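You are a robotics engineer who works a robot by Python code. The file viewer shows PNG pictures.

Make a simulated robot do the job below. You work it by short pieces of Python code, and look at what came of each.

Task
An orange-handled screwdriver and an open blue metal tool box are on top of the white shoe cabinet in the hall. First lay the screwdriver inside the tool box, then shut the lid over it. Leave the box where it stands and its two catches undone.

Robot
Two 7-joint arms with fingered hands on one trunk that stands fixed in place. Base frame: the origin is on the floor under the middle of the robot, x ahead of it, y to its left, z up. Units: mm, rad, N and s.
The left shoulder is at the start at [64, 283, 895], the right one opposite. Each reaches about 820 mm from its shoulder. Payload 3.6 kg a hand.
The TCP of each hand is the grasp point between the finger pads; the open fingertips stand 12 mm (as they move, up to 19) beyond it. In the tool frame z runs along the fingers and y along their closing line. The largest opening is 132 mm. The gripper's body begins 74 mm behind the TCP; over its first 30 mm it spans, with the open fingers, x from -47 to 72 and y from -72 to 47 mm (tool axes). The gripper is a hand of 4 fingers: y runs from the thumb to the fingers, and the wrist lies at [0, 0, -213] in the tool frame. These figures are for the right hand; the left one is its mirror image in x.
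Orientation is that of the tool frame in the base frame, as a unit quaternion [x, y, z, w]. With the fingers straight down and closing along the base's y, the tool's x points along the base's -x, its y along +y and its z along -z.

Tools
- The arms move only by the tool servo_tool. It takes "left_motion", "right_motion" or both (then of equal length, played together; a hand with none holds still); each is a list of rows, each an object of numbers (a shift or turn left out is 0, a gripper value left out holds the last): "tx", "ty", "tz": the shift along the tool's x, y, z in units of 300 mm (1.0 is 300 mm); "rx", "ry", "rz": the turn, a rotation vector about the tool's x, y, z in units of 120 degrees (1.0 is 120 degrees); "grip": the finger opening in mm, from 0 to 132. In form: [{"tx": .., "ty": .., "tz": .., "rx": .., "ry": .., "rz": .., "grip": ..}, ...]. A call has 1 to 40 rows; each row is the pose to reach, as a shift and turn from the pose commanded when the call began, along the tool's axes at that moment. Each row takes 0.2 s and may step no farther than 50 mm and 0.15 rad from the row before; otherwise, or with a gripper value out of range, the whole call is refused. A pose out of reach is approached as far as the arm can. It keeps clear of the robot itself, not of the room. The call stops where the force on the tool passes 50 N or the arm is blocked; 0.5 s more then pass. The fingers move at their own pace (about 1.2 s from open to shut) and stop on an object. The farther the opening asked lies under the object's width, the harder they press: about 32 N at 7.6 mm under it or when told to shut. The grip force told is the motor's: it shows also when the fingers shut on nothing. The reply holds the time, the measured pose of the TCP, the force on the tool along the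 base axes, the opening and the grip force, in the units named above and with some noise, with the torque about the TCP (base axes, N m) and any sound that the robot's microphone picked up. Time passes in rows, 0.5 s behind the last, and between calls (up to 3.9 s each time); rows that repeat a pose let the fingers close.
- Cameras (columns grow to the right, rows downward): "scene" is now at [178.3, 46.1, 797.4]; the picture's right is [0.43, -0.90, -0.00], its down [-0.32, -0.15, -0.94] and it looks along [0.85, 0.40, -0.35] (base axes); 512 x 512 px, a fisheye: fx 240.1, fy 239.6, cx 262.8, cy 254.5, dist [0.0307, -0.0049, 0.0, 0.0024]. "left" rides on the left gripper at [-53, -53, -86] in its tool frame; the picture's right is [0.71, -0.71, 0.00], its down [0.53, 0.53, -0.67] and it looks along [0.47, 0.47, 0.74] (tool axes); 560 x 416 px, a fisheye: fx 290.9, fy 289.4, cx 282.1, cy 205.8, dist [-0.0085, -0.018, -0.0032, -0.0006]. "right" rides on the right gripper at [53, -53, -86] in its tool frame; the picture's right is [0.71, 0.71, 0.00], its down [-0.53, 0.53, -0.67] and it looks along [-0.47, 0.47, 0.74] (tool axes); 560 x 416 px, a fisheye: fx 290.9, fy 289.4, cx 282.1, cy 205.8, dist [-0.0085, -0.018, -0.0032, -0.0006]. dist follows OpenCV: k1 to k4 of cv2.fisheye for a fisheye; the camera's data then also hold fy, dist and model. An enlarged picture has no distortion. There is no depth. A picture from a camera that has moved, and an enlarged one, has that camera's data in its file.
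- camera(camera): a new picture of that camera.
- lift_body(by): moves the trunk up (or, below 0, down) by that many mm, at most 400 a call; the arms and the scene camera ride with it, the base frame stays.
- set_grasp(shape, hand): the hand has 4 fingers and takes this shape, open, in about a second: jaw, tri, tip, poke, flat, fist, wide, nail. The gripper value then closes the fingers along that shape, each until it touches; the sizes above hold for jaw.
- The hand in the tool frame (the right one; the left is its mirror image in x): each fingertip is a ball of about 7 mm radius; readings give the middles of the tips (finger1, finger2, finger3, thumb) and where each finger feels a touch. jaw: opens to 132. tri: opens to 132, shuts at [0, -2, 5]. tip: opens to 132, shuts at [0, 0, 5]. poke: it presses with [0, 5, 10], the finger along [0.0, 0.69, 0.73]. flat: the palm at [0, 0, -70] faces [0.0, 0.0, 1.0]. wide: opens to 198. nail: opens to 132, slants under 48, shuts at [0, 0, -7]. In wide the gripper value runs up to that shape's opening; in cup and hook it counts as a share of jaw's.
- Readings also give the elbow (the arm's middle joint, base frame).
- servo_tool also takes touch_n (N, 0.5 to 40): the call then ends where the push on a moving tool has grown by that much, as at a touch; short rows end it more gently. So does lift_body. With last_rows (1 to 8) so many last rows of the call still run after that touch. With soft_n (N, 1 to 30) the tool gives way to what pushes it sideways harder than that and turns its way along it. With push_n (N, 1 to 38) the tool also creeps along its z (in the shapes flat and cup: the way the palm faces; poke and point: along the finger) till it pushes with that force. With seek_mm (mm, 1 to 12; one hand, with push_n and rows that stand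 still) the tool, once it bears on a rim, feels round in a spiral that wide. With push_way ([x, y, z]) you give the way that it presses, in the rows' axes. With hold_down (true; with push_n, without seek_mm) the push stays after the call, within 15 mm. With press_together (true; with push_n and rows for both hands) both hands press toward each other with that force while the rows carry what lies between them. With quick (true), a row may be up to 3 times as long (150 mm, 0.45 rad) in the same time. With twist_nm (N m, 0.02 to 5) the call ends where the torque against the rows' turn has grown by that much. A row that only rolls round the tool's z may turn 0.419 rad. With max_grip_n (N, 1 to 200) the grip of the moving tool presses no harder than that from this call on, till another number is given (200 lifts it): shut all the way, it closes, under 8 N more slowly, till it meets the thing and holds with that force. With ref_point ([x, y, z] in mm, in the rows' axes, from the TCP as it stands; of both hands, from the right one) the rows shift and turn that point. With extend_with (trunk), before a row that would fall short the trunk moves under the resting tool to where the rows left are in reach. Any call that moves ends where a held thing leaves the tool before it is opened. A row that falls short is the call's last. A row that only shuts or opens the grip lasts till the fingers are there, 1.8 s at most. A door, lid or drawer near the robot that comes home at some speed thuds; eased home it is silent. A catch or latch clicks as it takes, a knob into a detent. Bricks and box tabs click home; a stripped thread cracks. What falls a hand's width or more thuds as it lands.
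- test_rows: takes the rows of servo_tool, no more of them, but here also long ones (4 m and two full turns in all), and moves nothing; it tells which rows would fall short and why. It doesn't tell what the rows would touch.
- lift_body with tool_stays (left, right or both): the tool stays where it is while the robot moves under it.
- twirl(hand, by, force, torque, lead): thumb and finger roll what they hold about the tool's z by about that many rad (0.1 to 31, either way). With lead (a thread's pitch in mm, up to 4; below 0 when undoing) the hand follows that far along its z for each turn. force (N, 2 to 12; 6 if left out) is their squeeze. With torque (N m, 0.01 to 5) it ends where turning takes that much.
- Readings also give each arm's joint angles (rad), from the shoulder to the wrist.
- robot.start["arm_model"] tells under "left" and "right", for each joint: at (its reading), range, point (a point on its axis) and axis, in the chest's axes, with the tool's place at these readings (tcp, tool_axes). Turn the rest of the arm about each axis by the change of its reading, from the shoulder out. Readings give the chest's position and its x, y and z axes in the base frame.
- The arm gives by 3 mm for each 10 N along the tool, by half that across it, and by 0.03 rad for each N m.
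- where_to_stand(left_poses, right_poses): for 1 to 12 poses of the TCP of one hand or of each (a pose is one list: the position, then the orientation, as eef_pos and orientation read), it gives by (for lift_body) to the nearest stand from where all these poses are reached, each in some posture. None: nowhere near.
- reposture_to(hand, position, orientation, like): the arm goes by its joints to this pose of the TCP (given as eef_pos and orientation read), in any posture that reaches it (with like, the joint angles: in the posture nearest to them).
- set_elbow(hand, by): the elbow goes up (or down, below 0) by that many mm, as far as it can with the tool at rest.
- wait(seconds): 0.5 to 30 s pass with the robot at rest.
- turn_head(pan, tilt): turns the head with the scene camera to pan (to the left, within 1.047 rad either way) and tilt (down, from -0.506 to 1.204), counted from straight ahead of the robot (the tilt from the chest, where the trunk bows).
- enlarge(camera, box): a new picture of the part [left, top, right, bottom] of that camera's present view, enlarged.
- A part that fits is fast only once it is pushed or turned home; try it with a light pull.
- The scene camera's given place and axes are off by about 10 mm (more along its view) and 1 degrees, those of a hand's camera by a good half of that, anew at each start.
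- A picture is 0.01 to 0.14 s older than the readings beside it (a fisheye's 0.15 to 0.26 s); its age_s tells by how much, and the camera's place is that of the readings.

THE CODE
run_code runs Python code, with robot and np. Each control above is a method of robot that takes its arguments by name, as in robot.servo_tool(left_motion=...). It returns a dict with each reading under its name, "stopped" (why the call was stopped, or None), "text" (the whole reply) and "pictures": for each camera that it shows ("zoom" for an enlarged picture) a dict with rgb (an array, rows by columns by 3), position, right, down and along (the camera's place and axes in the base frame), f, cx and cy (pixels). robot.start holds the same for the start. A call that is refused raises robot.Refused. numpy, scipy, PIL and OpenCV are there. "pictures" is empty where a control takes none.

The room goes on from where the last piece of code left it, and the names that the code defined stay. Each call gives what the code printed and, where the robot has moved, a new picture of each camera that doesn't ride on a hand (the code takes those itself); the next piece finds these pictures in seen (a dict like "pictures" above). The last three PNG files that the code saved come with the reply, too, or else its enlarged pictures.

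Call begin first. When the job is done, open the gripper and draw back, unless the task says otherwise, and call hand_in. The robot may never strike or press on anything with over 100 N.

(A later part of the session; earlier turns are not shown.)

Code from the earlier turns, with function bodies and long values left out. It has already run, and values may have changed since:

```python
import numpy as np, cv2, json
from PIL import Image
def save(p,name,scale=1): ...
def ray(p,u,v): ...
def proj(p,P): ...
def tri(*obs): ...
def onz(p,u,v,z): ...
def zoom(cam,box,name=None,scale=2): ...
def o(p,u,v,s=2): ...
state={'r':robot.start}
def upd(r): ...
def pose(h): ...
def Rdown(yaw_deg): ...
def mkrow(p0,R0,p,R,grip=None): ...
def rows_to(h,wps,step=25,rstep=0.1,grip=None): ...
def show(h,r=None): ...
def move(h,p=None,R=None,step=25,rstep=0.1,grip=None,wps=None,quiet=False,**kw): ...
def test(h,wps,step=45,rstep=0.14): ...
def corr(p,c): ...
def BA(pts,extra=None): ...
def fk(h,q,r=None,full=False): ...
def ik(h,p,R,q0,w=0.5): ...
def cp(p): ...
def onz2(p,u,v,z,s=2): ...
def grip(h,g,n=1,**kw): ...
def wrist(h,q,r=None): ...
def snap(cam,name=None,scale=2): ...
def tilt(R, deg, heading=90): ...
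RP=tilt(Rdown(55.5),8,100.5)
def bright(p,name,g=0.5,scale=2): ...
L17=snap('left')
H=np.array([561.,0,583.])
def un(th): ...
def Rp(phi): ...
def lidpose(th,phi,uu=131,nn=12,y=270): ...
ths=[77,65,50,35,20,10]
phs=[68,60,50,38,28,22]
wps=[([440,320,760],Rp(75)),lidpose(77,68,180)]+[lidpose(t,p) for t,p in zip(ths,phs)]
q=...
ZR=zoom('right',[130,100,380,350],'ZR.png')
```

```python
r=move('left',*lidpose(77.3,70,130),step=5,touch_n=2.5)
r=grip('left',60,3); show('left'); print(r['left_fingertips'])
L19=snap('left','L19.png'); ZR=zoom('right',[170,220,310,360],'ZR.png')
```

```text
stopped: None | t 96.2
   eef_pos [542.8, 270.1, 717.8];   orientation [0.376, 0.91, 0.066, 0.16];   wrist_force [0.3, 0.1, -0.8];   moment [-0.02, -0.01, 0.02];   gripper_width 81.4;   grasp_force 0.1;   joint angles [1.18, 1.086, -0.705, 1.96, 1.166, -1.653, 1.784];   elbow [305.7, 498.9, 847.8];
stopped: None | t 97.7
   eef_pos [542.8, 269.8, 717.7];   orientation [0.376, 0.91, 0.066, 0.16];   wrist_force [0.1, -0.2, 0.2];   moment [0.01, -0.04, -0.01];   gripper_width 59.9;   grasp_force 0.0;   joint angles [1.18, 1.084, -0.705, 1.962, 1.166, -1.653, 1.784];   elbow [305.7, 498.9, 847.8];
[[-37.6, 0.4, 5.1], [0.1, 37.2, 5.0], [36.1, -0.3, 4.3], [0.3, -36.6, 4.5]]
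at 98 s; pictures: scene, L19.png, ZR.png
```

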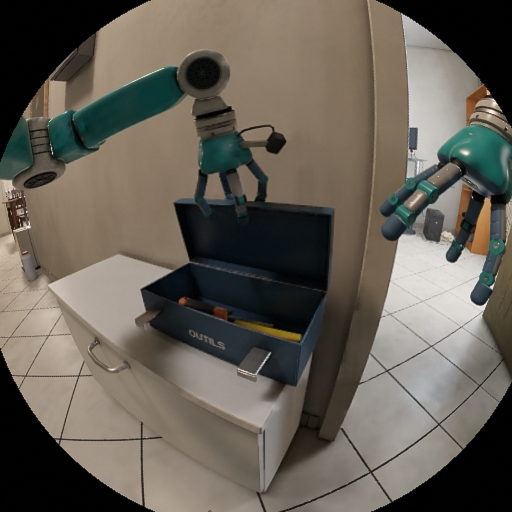

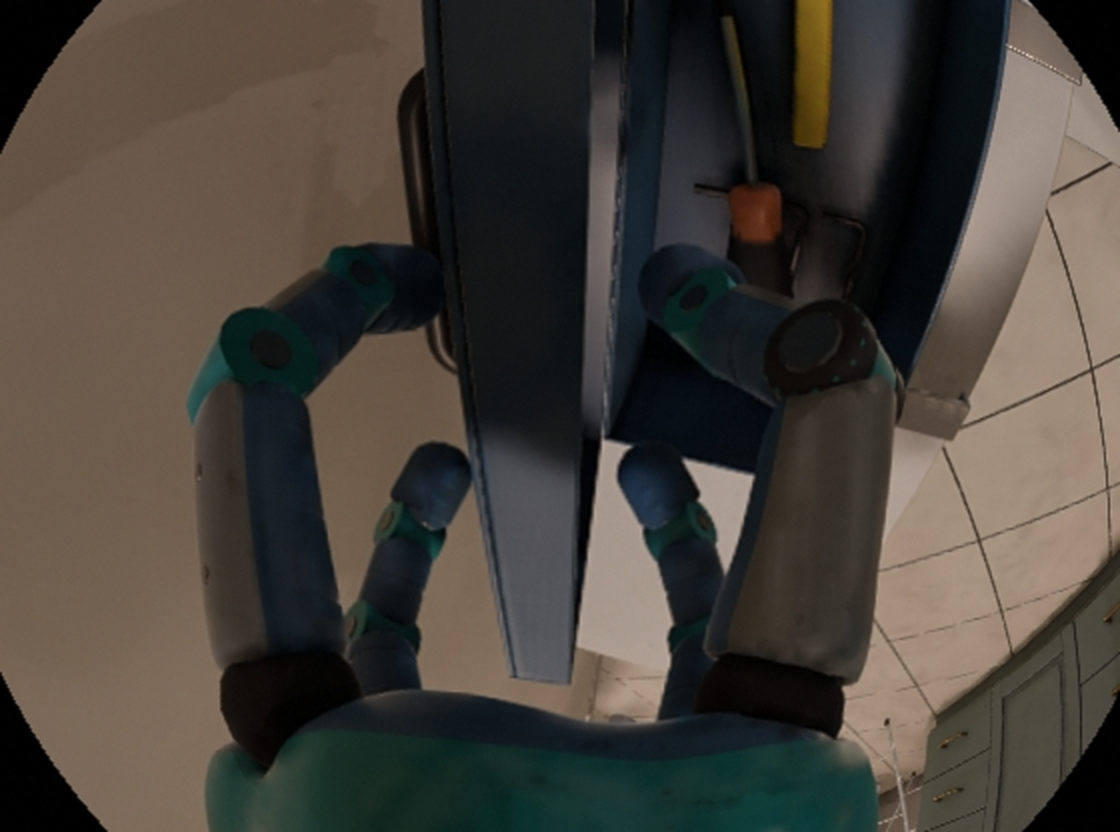

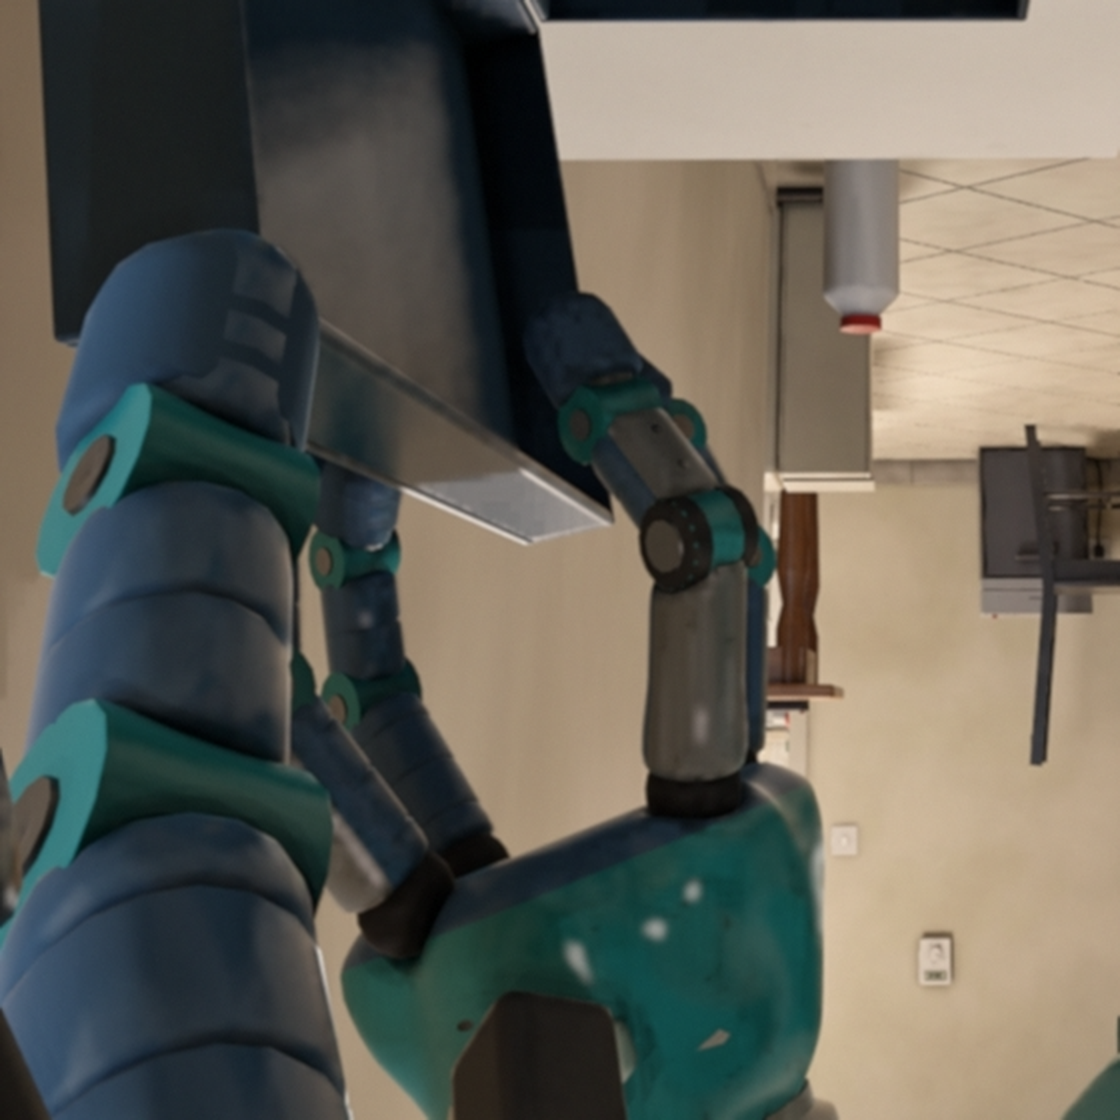

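```python
def arc(t0,t1,p0,p1,uu=127,nn=12,dt=1.5,y=270):
    n=max(1,int(np.ceil(abs(t1-t0)/dt)))
    return [lidpose(t0+(t1-t0)*i/n,p0+(p1-p0)*i/n,uu,nn,y) for i in range(1,n+1)]
r=move('left',wps=arc(77.3,65,70,64),touch_n=7)
r=upd(robot.wait(seconds=1.5)); print(r['left_mean force'],r.get('left_touch'))
La=snap('left','La.png')
if not r['stopped']:
    r=move('left',wps=arc(65,53,64,56),touch_n=7)
    r=upd(robot.wait(seconds=1.5)); print(r['left_mean force'],r.get('left_touch'))
    Lb=snap('left','Lb.png'); ZR=zoom('right',[150,100,400,350],'ZR.png')
```

```text
stopped: None | t 100.0
   eef_pos [516.5, 269.7, 705.6];   orientation [0.372, 0.9, 0.09, 0.207];   wrist_force [1.8, 0.9, 1.9];   moment [0.0, -0.03, 0.0];   gripper_width 59.9;   grasp_force 0.1;   joint angles [1.096, 1.155, -0.712, 2.155, 1.058, -1.592, 1.902];   elbow [283.6, 518.3, 846.5];
   left_touch [[-31.6, -4.4, 5.8], [4.0, 31.7, 5.0], None, None]
[1.31, 0.29, 1.07] [[-32.4, -4.4, 6.2], [3.9, 32.3, 5.0], None, None]
stopped: None | t 103.6
   eef_pos [491.1, 270.3, 696.5];   orientation [0.369, 0.882, 0.108, 0.272];   wrist_force [1.9, -1.2, 0.7];   moment [0.02, -0.01, -0.04];   gripper_width 60.2;   grasp_force 0.0;   joint angles [0.972, 1.22, -0.696, 2.344, 0.883, -1.522, 2.009];   elbow [253.8, 533.9, 835.8];
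   left_touch [[-33.2, -3.8, 4.1], [3.7, 32.8, 5.0], None, None]
[1.39, -0.3, 0.82] [[-32.7, -4.1, 5.3], [4.0, 31.7, 5.5], None, None]
at 105 s; pictures: scene, La.png, Lb.png, ZR.png
```

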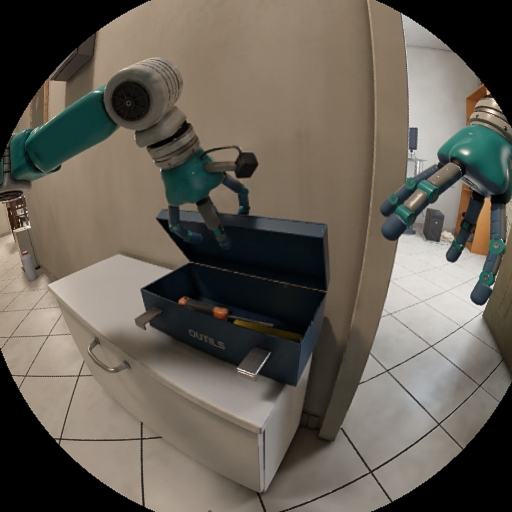

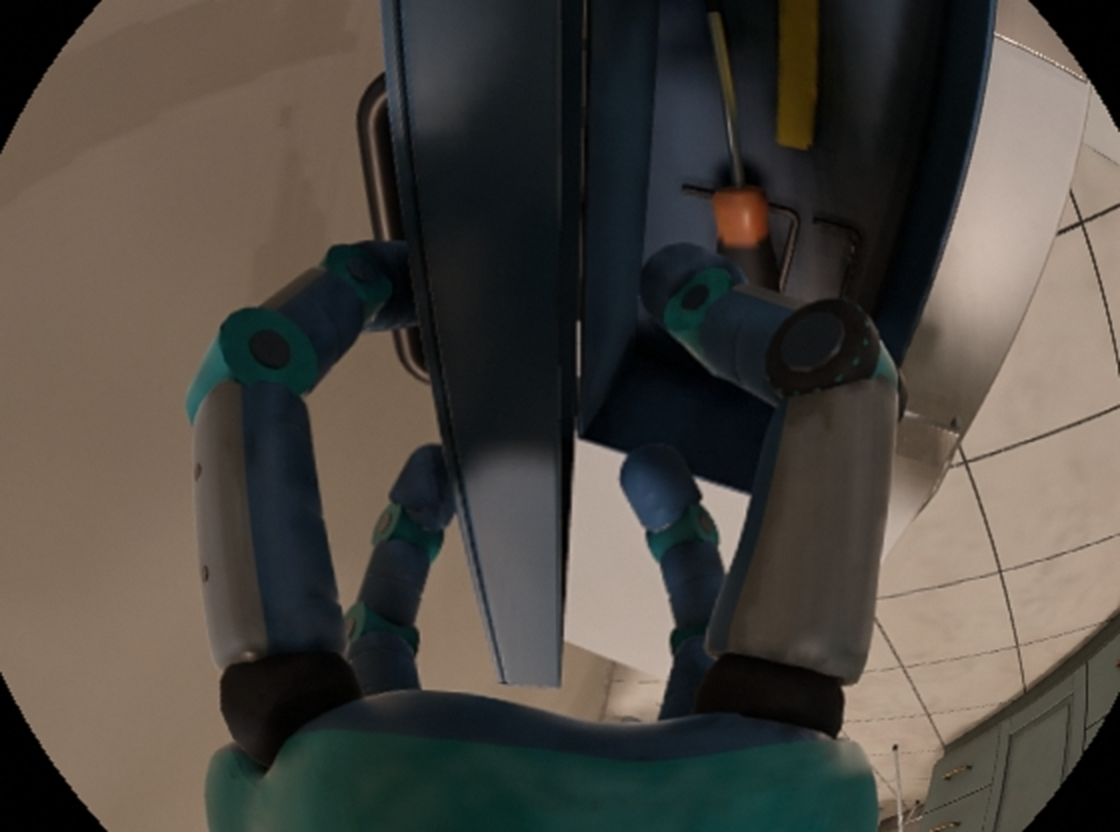

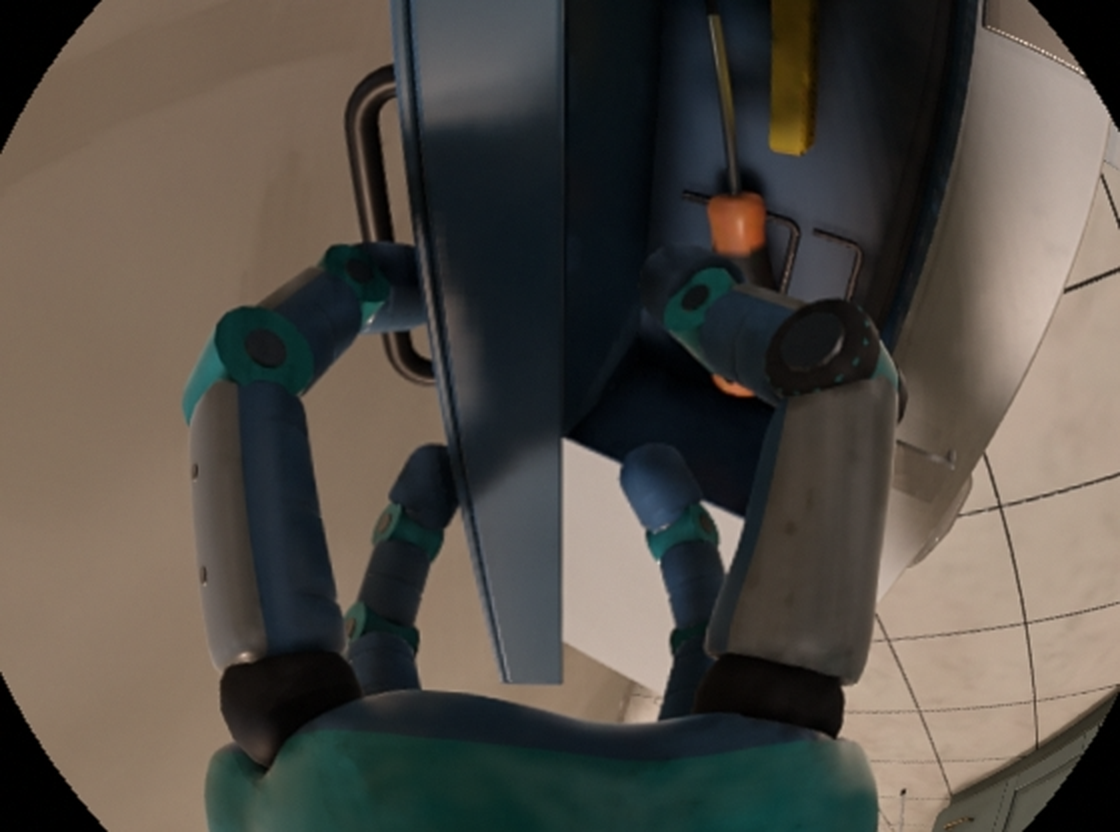

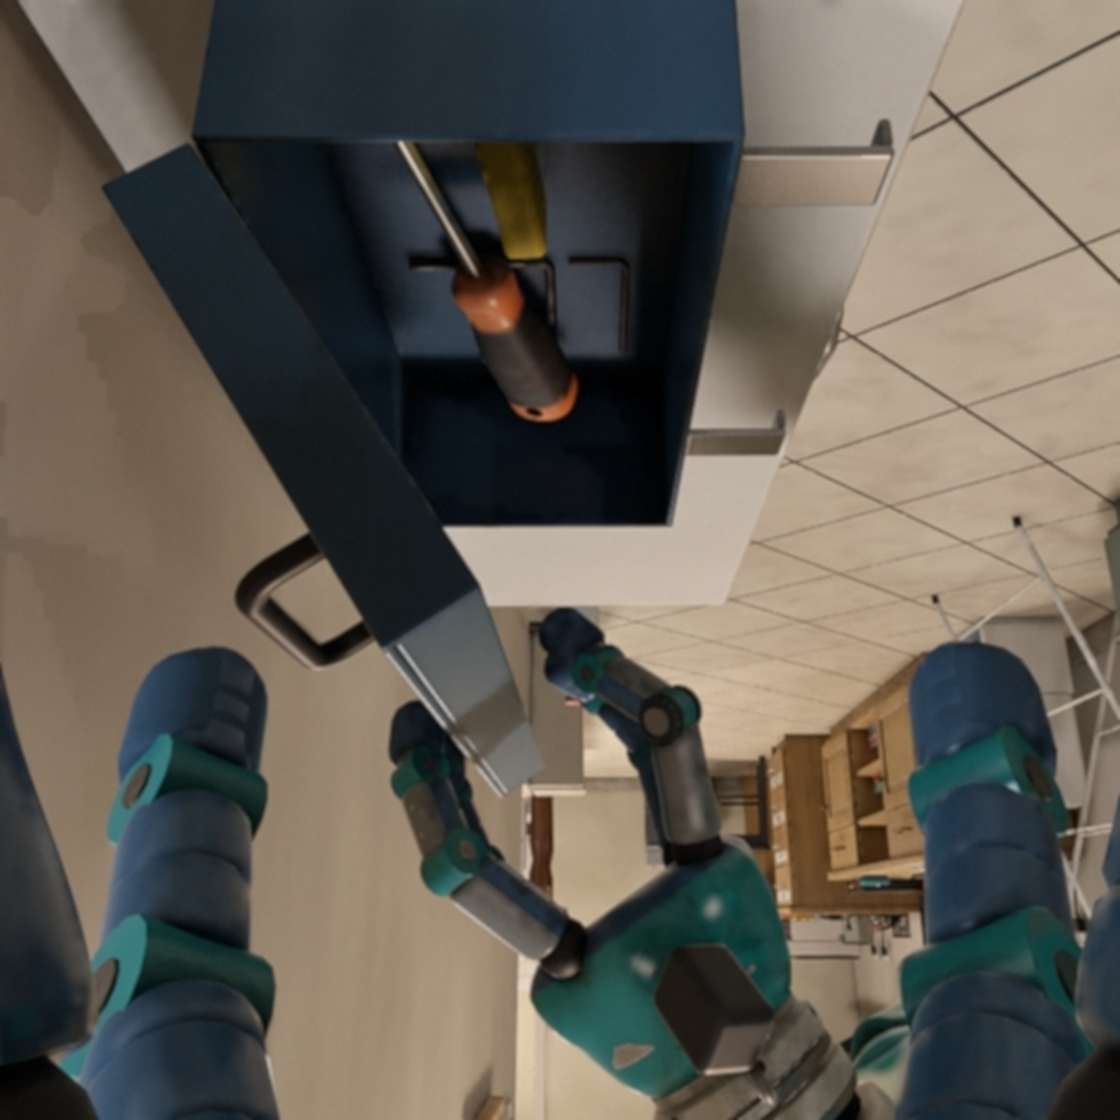

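```python
r=upd(robot.lift_body(by=110,tool_stays='both')); show('left'); print(r['chest position'],r['chest axes'])
test('left',arc(53,12,56,30,uu=125,dt=5))
```

```text
stopped: None | t 107.4
   eef_pos [490.4, 269.2, 697.2];   orientation [0.369, 0.883, 0.108, 0.269];   wrist_force [0.1, 0.4, -0.3];   moment [0.03, -0.05, -0.01];   gripper_width 60.4;   grasp_force 0.0;   joint angles [0.756, 1.066, -0.913, 2.136, 0.59, -1.307, 1.984];   elbow [224.4, 520.1, 890.0];
   left_touch [[-33.4, -3.4, 5.3], None, None, None]
[24.6, -0.2, 1004.3] [[0.9939, 0.0, -0.1104], [0.0, 1.0, 0.0], [0.1104, 0.0, 0.9939]]
9 every row is in reach
left fingertips at the last pose, as now bent (base frame): [[455.0, 245.0, 644.0], [455.0, 297.0, 644.0], [429.0, 297.0, 599.0], [429.0, 245.0, 598.0]]
at 107 s; pictures: scene
```

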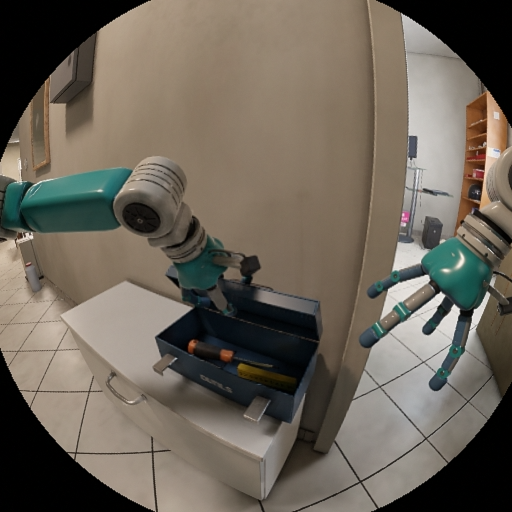

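```python
r=move('left',wps=arc(53,36,56,45,uu=126),touch_n=7)
r=upd(robot.wait(seconds=1.5)); print(r['left_mean force'],r.get('left_touch'))
if not r['stopped']:
    r=move('left',wps=arc(36,22,45,36,uu=126),touch_n=7)
    r=upd(robot.wait(seconds=1.5)); print(r['left_mean force'],r.get('left_touch'))
Lb=snap('left','Lb.png'); ZR=zoom('right',[170,80,400,310],'ZR.png')
```

```text
stopped: None | t 110.3
   eef_pos [463.0, 270.6, 671.0];   orientation [0.354, 0.853, 0.149, 0.354];   wrist_force [0.1, 0.1, 0.7];   moment [-0.02, -0.03, 0.0];   gripper_width 59.2;   grasp_force 0.1;   joint angles [0.559, 1.051, -0.958, 2.232, 0.162, -1.255, 2.124];   elbow [182.9, 527.2, 858.2];
   left_touch [[-32.6, -4.0, 6.1], [4.4, 31.5, 6.7], None, None]
[0.1, 0.24, 0.41] None
stopped: None | t 114.3
   eef_pos [442.8, 271.4, 644.6];   orientation [0.339, 0.823, 0.172, 0.422];   wrist_force [0.5, 0.0, 0.1];   moment [0.01, 0.0, 0.0];   gripper_width 59.8;   grasp_force 0.0;   joint angles [0.403, 1.009, -1.012, 2.213, -0.216, -1.176, 2.246];   elbow [148.2, 524.9, 833.6];
   left_touch [None, [4.0, 32.2, 6.6], None, None]
[0.11, -0.03, -0.13] None
at 116 s; pictures: scene, Lb.png, ZR.png
```

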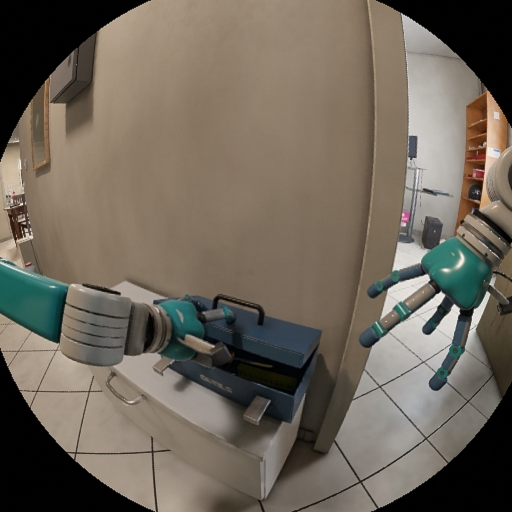

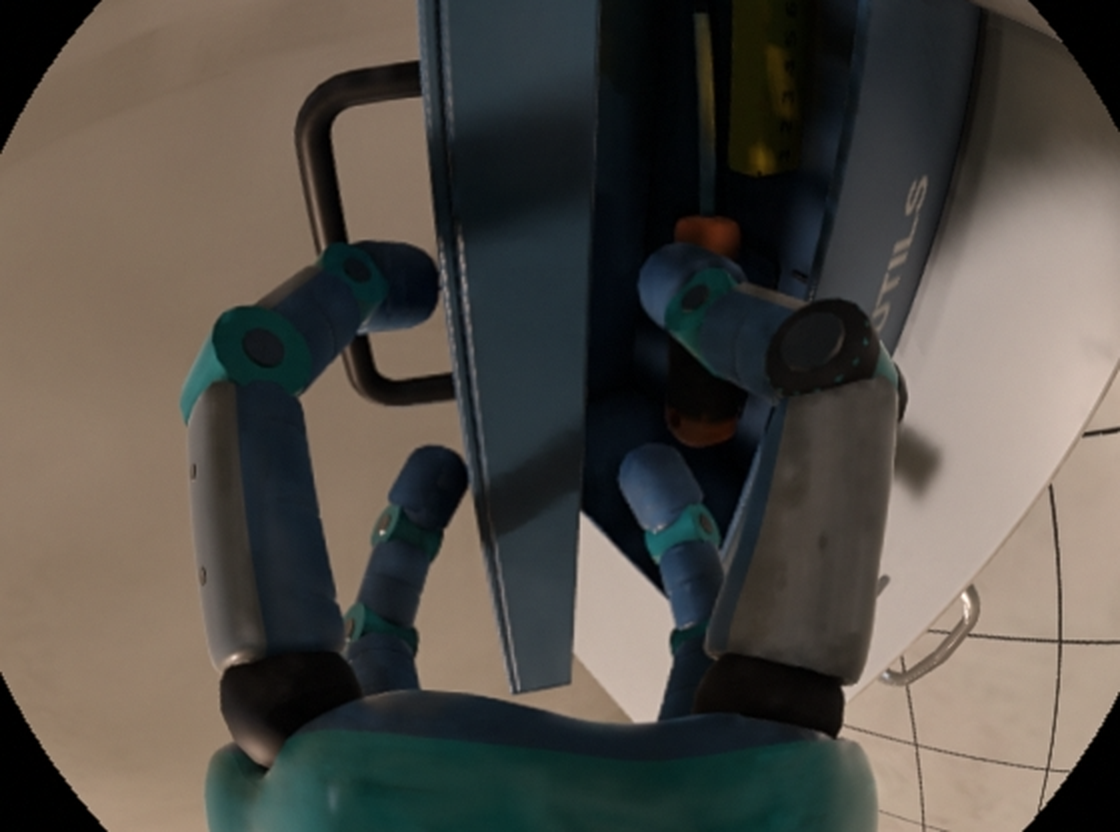

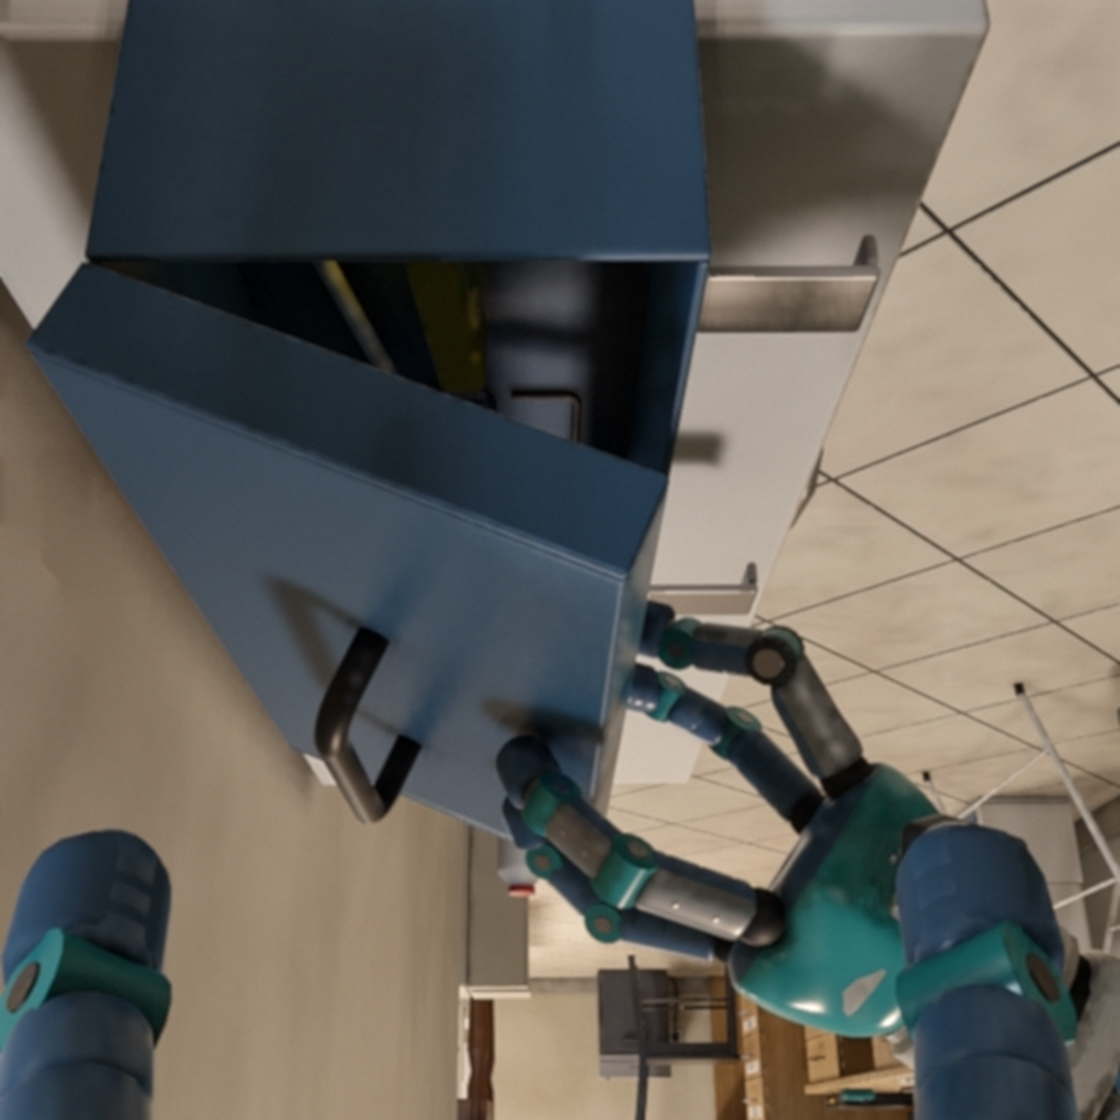

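```python
A=zoom('left',[180,100,380,300]); r=upd(robot.wait(seconds=6)); print(r['left_mean force'],r.get('left_touch')); B=zoom('left',[180,100,380,300])
a=np.asarray(A['rgb']).astype(np.uint8);b=np.asarray(B['rgb']).astype(np.uint8)
Image.fromarray(np.hstack([a,b])).save('creep.png')
```

```text
[-0.07, 0.06, -0.03] None
at 122 s; pictures: scene, creep.png
```

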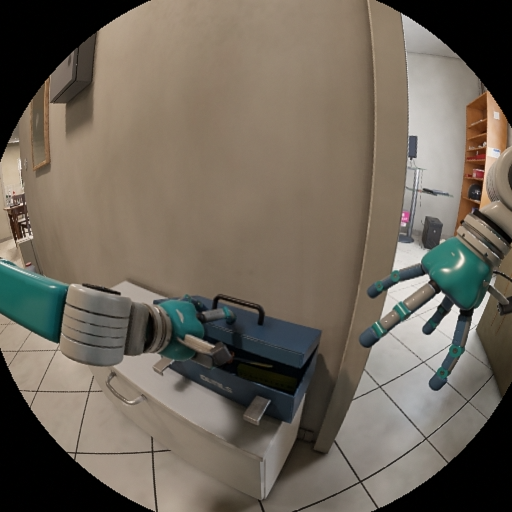

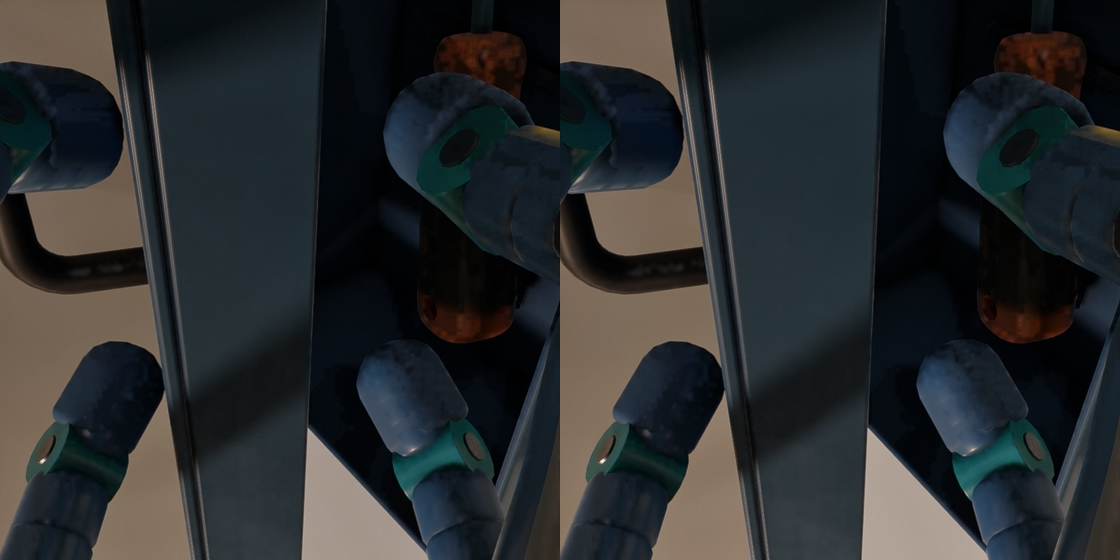

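```python
r=move('left',wps=[lidpose(22,36,127,16),lidpose(22,36,175,16)],step=5,touch_n=3)
r=move('left',wps=[([410,270,720],Rp(55)),([500,262,735],Rp(88))],step=15,rstep=0.08)
upd(robot.wait(seconds=0.7)); show('left')
L20=snap('left','L20.png'); ZR3=zoom('right',[170,80,400,310],'ZR.png'); ZR3['cam']='right'
```

```text
stopped: None | t 124.5
   eef_pos [401.7, 270.7, 665.5];   orientation [0.341, 0.823, 0.176, 0.418];   wrist_force [-0.3, -0.3, -0.9];   moment [0.0, 0.02, -0.01];   gripper_width 60.5;   grasp_force 0.1;   joint angles [0.34, 1.056, -1.021, 2.379, -0.257, -1.286, 2.243];   elbow [130.0, 535.1, 837.8];
stopped: None | t 127.6
   eef_pos [500.2, 261.0, 735.8];   orientation [0.383, 0.923, 0.005, 0.016];   wrist_force [-0.2, -0.5, -0.4];   moment [-0.01, 0.01, -0.01];   gripper_width 60.5;   grasp_force 0.0;   joint angles [1.03, 0.902, -0.824, 1.719, 1.243, -1.689, 1.682];   elbow [294.0, 468.1, 917.9];
stopped: None | t 128.3
   eef_pos [500.4, 261.0, 735.7];   orientation [0.383, 0.924, 0.006, 0.016];   wrist_force [-0.6, -0.3, -0.1];   moment [-0.01, 0.03, 0.01];   gripper_width 60.5;   grasp_force 0.0;   joint angles [1.03, 0.904, -0.824, 1.721, 1.241, -1.689, 1.684];   elbow [294.0, 468.1, 917.9];
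at 128 s; pictures: scene, L20.png, ZR.png
```

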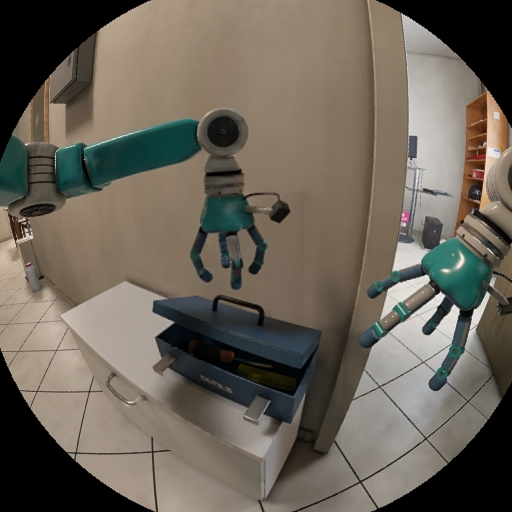

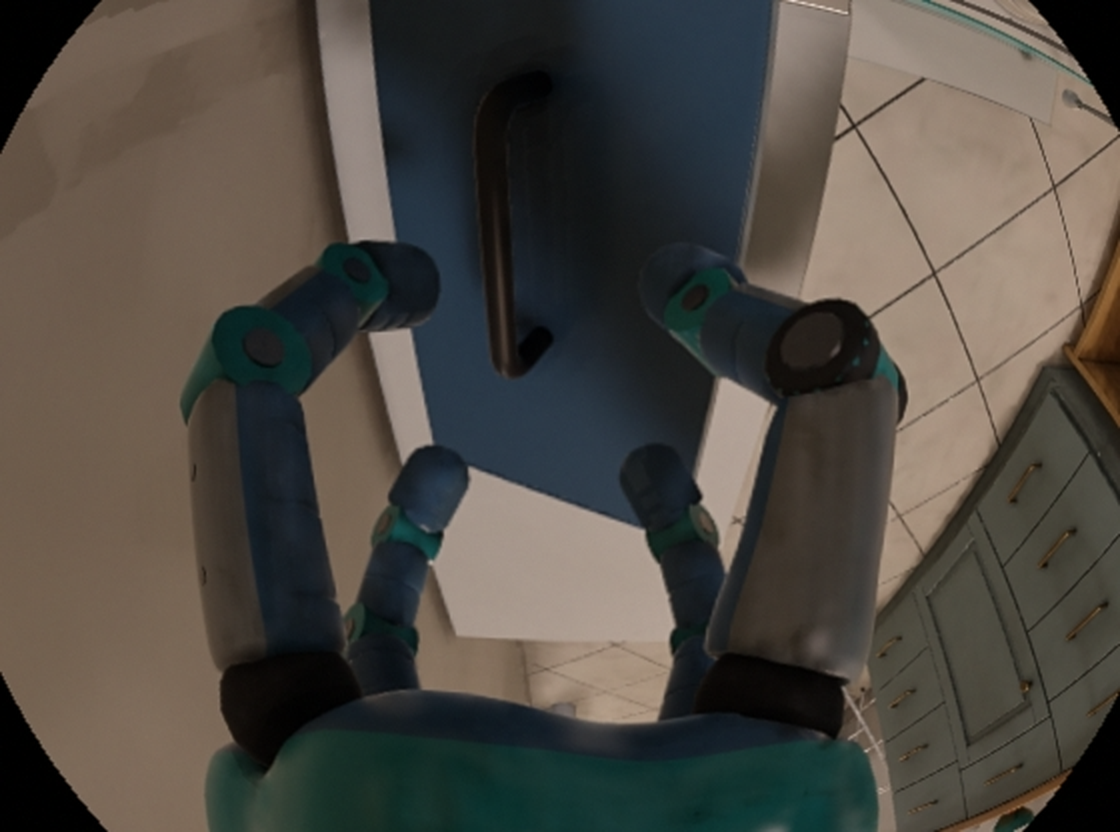

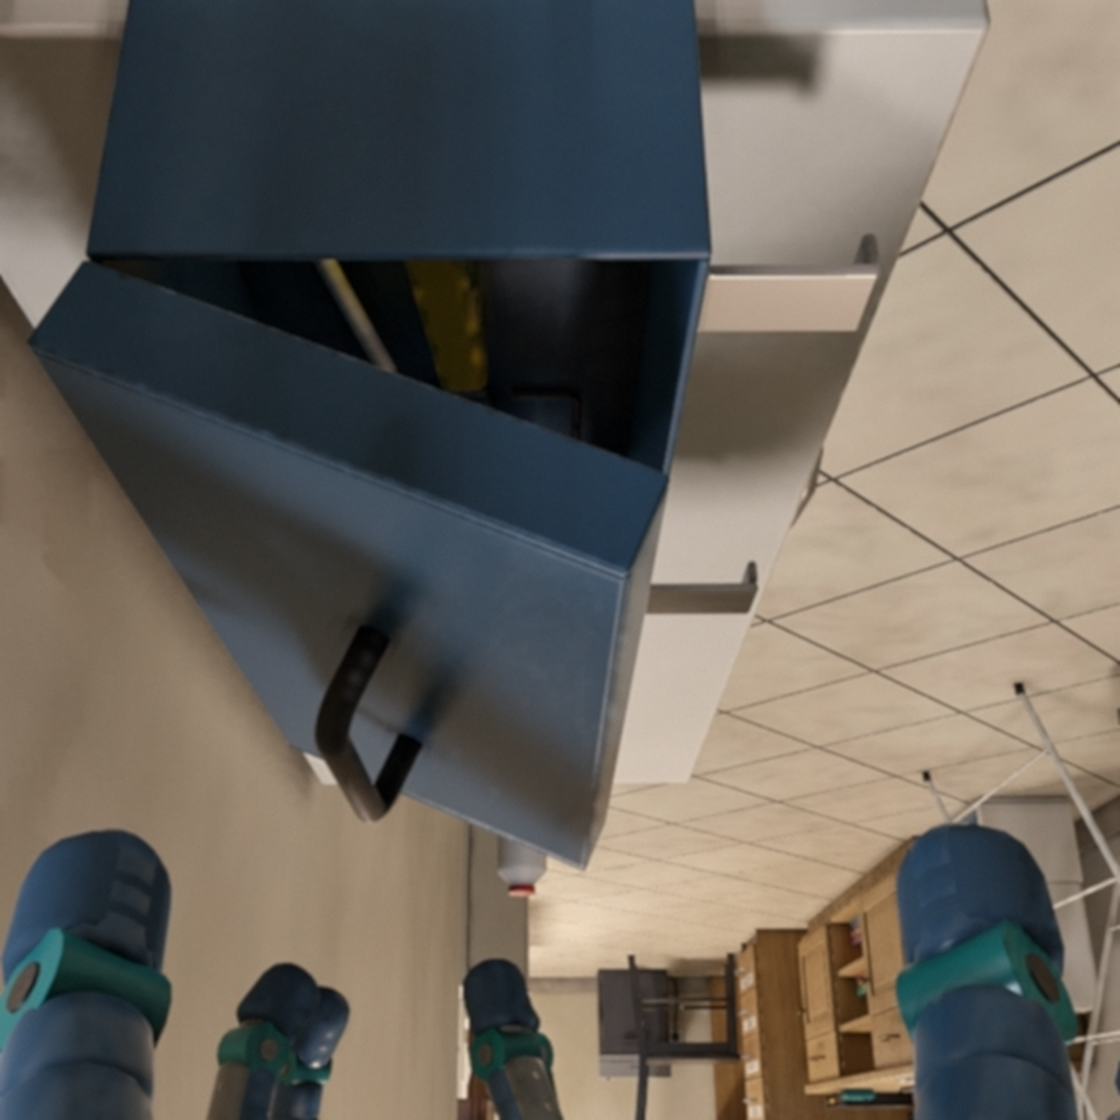

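```python
def oc(p,u,v,s=2):
    _,a,b=o(p,u,v,s); return (cp(p),a,b)
for nm,ob in {'barR':[oc(L20,495,105),oc(ZR3,331,738)],'barL':[oc(L20,508,363),oc(ZR3,372,806)],'baseR':[oc(L20,538,86),oc(ZR3,373,638)],'baseL':[oc(L20,540,338),oc(ZR3,408,745)]}.items():
    print(nm,tri(*ob))
def ony(p,u,v,y,s=2):
    oo,d=ray(*oc(p,u,v,s)); return (oo+d*(y-oo[1])/d[1]).round(1)
for nm,uv in {'rimFR':(709,259),'rimBR':(88,258),'lidlip':(668,476),'lidtopF':(624,577),'lidback':(86,263),'lidtopB':(30,345)}.items(): print(nm,ony(ZR3,*uv,110.5))
```

```text
barR (array([517.7, 208.6, 666.3]), [1.0, 1.0])
barL (array([519. , 299.6, 661.6]), [1.3, 1.3])
baseR (array([508.1, 208.5, 637.3]), [0.9, 0.9])
baseL (array([508.8, 304.9, 638.5]), [0.8, 0.8])
rimFR [424.1 110.5 586.7]
rimBR [562.2 110.5 585.8]
lidlip [435.3 110.5 641.6]
lidtopF [444.8 110.5 664.3]
lidback [562.4 110.5 587.1]
lidtopB [571.3 110.5 608.9]
at 128 s; pictures: none, as the robot has not moved
```

```python
bar=np.array([518.3,257,665.])
R95=Rp(95)
r=move('left',bar+R95.apply([0,0,-40]),R95,step=10,grip=50)
r=move('left',bar+R95.apply([0,0,-2]),R95,step=5,touch_n=2.5)
upd(robot.wait(seconds=0.5))
L21=snap('left','L21.png'); ZR=zoom('right',[200,170,320,290],'ZR.png')
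```

```text
stopped: None | t 129.5
   eef_pos [519.9, 256.8, 703.7];   orientation [0.382, 0.923, -0.018, -0.04];   wrist_force [0.9, 0.0, 0.0];   moment [-0.01, -0.02, 0.06];   gripper_width 49.5;   grasp_force 0.2;   joint angles [1.072, 0.789, -0.869, 1.457, 1.267, -1.7, 1.557];   elbow [313.0, 435.2, 908.7];
stopped: None | t 131.6
   eef_pos [519.3, 258.5, 667.6];   orientation [0.382, 0.923, -0.015, -0.042];   wrist_force [-0.6, 1.0, -0.2];   moment [0.04, 0.01, 0.02];   gripper_width 49.5;   grasp_force 0.0;   joint angles [1.03, 0.757, -0.897, 1.41, 1.218, -1.642, 1.531];   elbow [304.0, 432.9, 888.8];
at 132 s; pictures: scene, L21.png, ZR.png
```

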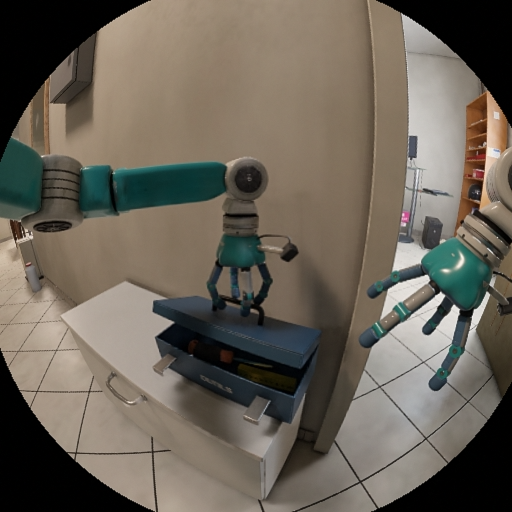

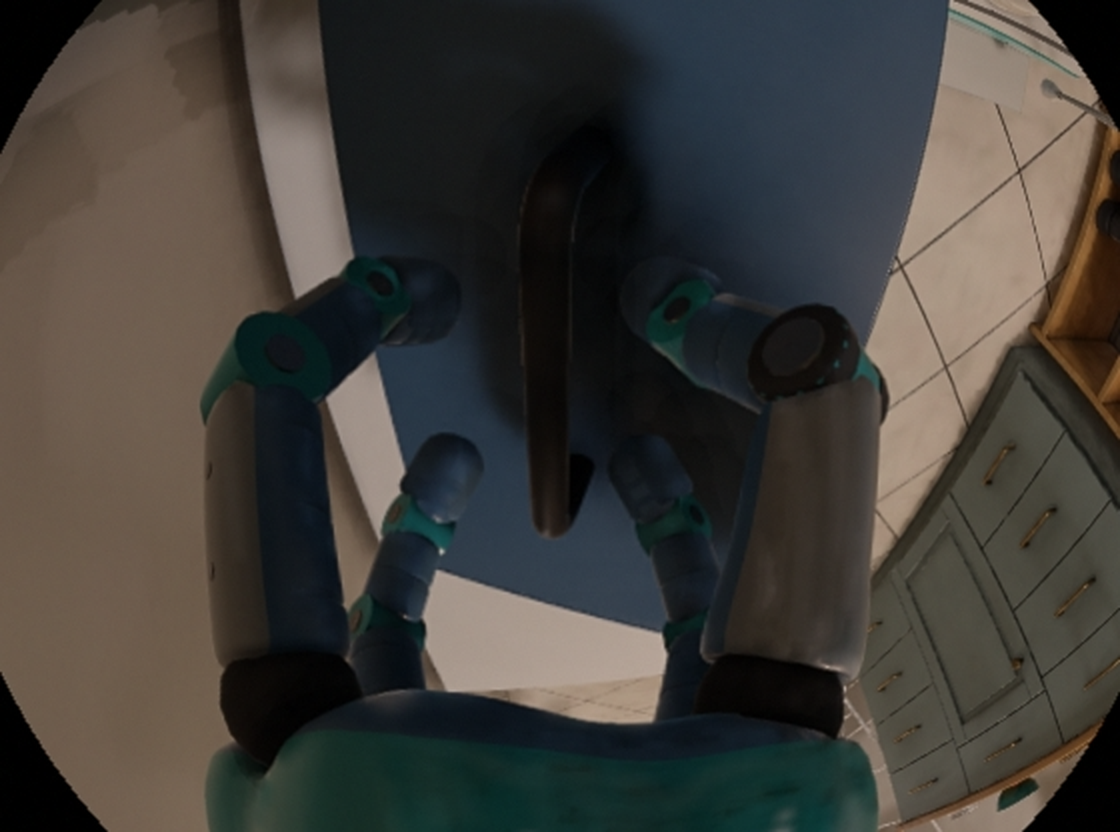

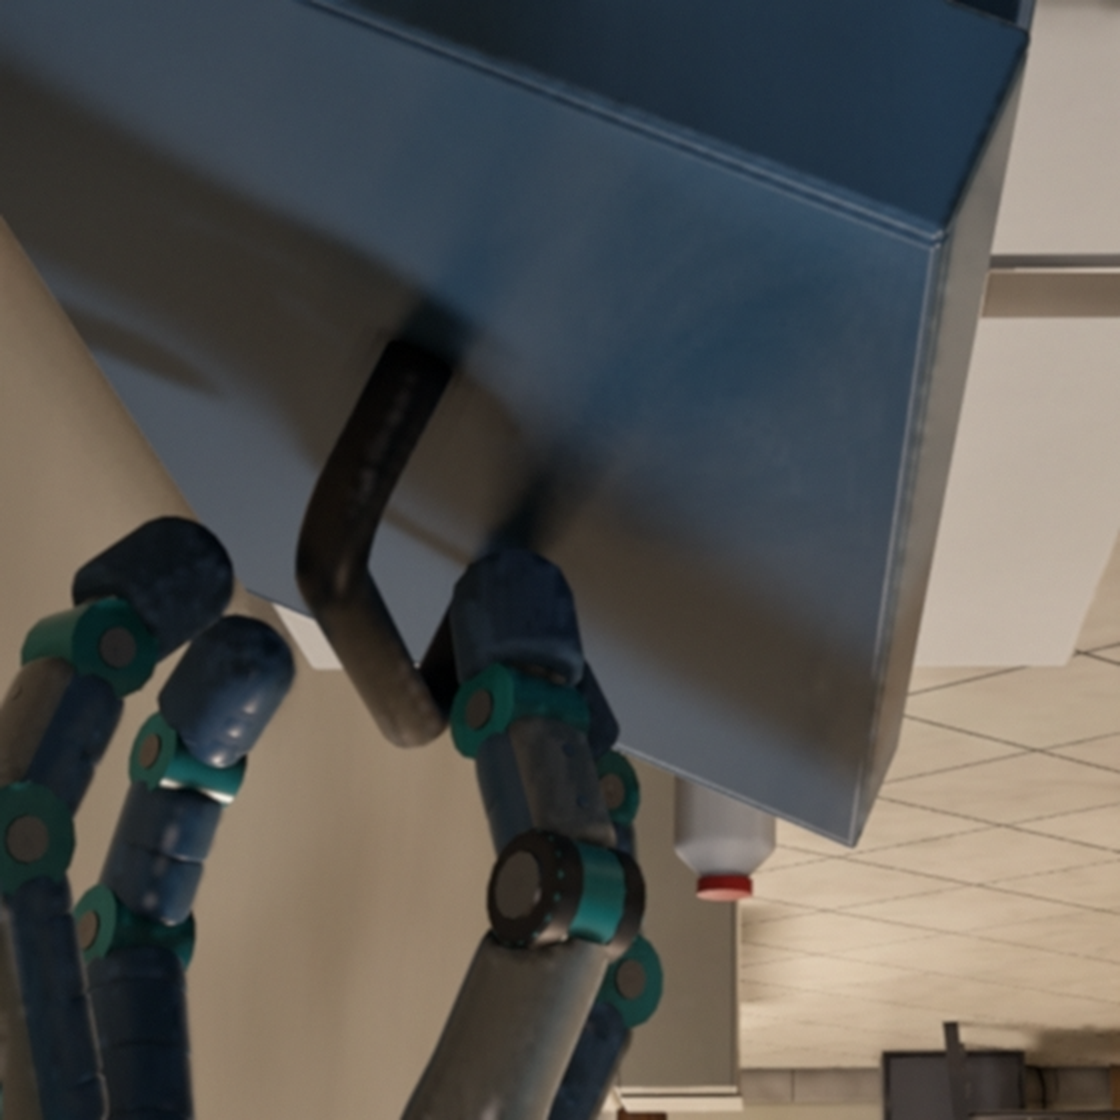

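```python
r=move('left',[518.6,258,670.5],R95,quiet=True)
rows=[{'grip':g} for g in (44,38,32,28,24,20,16,12,8,8,8)]
r=upd(robot.servo_tool(left_motion=rows,max_grip_n=8)); show('left'); print(r['left_fingertips'])
r=upd(robot.wait(seconds=1)); print(r['left_mean force'])
L22=snap('left','L22.png'); ZR=zoom('right',[200,170,320,290],'ZR.png')
```

```text
stopped: None | t 136.9
   eef_pos [518.9, 258.1, 671.0];   orientation [0.382, 0.923, -0.019, -0.039];   wrist_force [2.5, -0.8, -0.9];   moment [-0.02, -0.03, 0.01];   gripper_width 21.2;   grasp_force 7.8;   joint angles [1.025, 0.768, -0.888, 1.422, 1.225, -1.641, 1.531];   elbow [306.6, 432.7, 892.3];
   left_touch [[-8.7, -4.4, 8.9], [4.2, 8.7, 8.2], [10.1, 3.0, 7.5], [-3.4, -10.1, 5.3]]
[[-12.0, -0.7, 2.9], [-0.2, 12.5, 1.8], [13.2, -0.3, 3.5], [0.1, -13.2, 3.3]]
[1.33, -1.18, -0.02]
at 138 s; pictures: scene, L22.png, ZR.png
```

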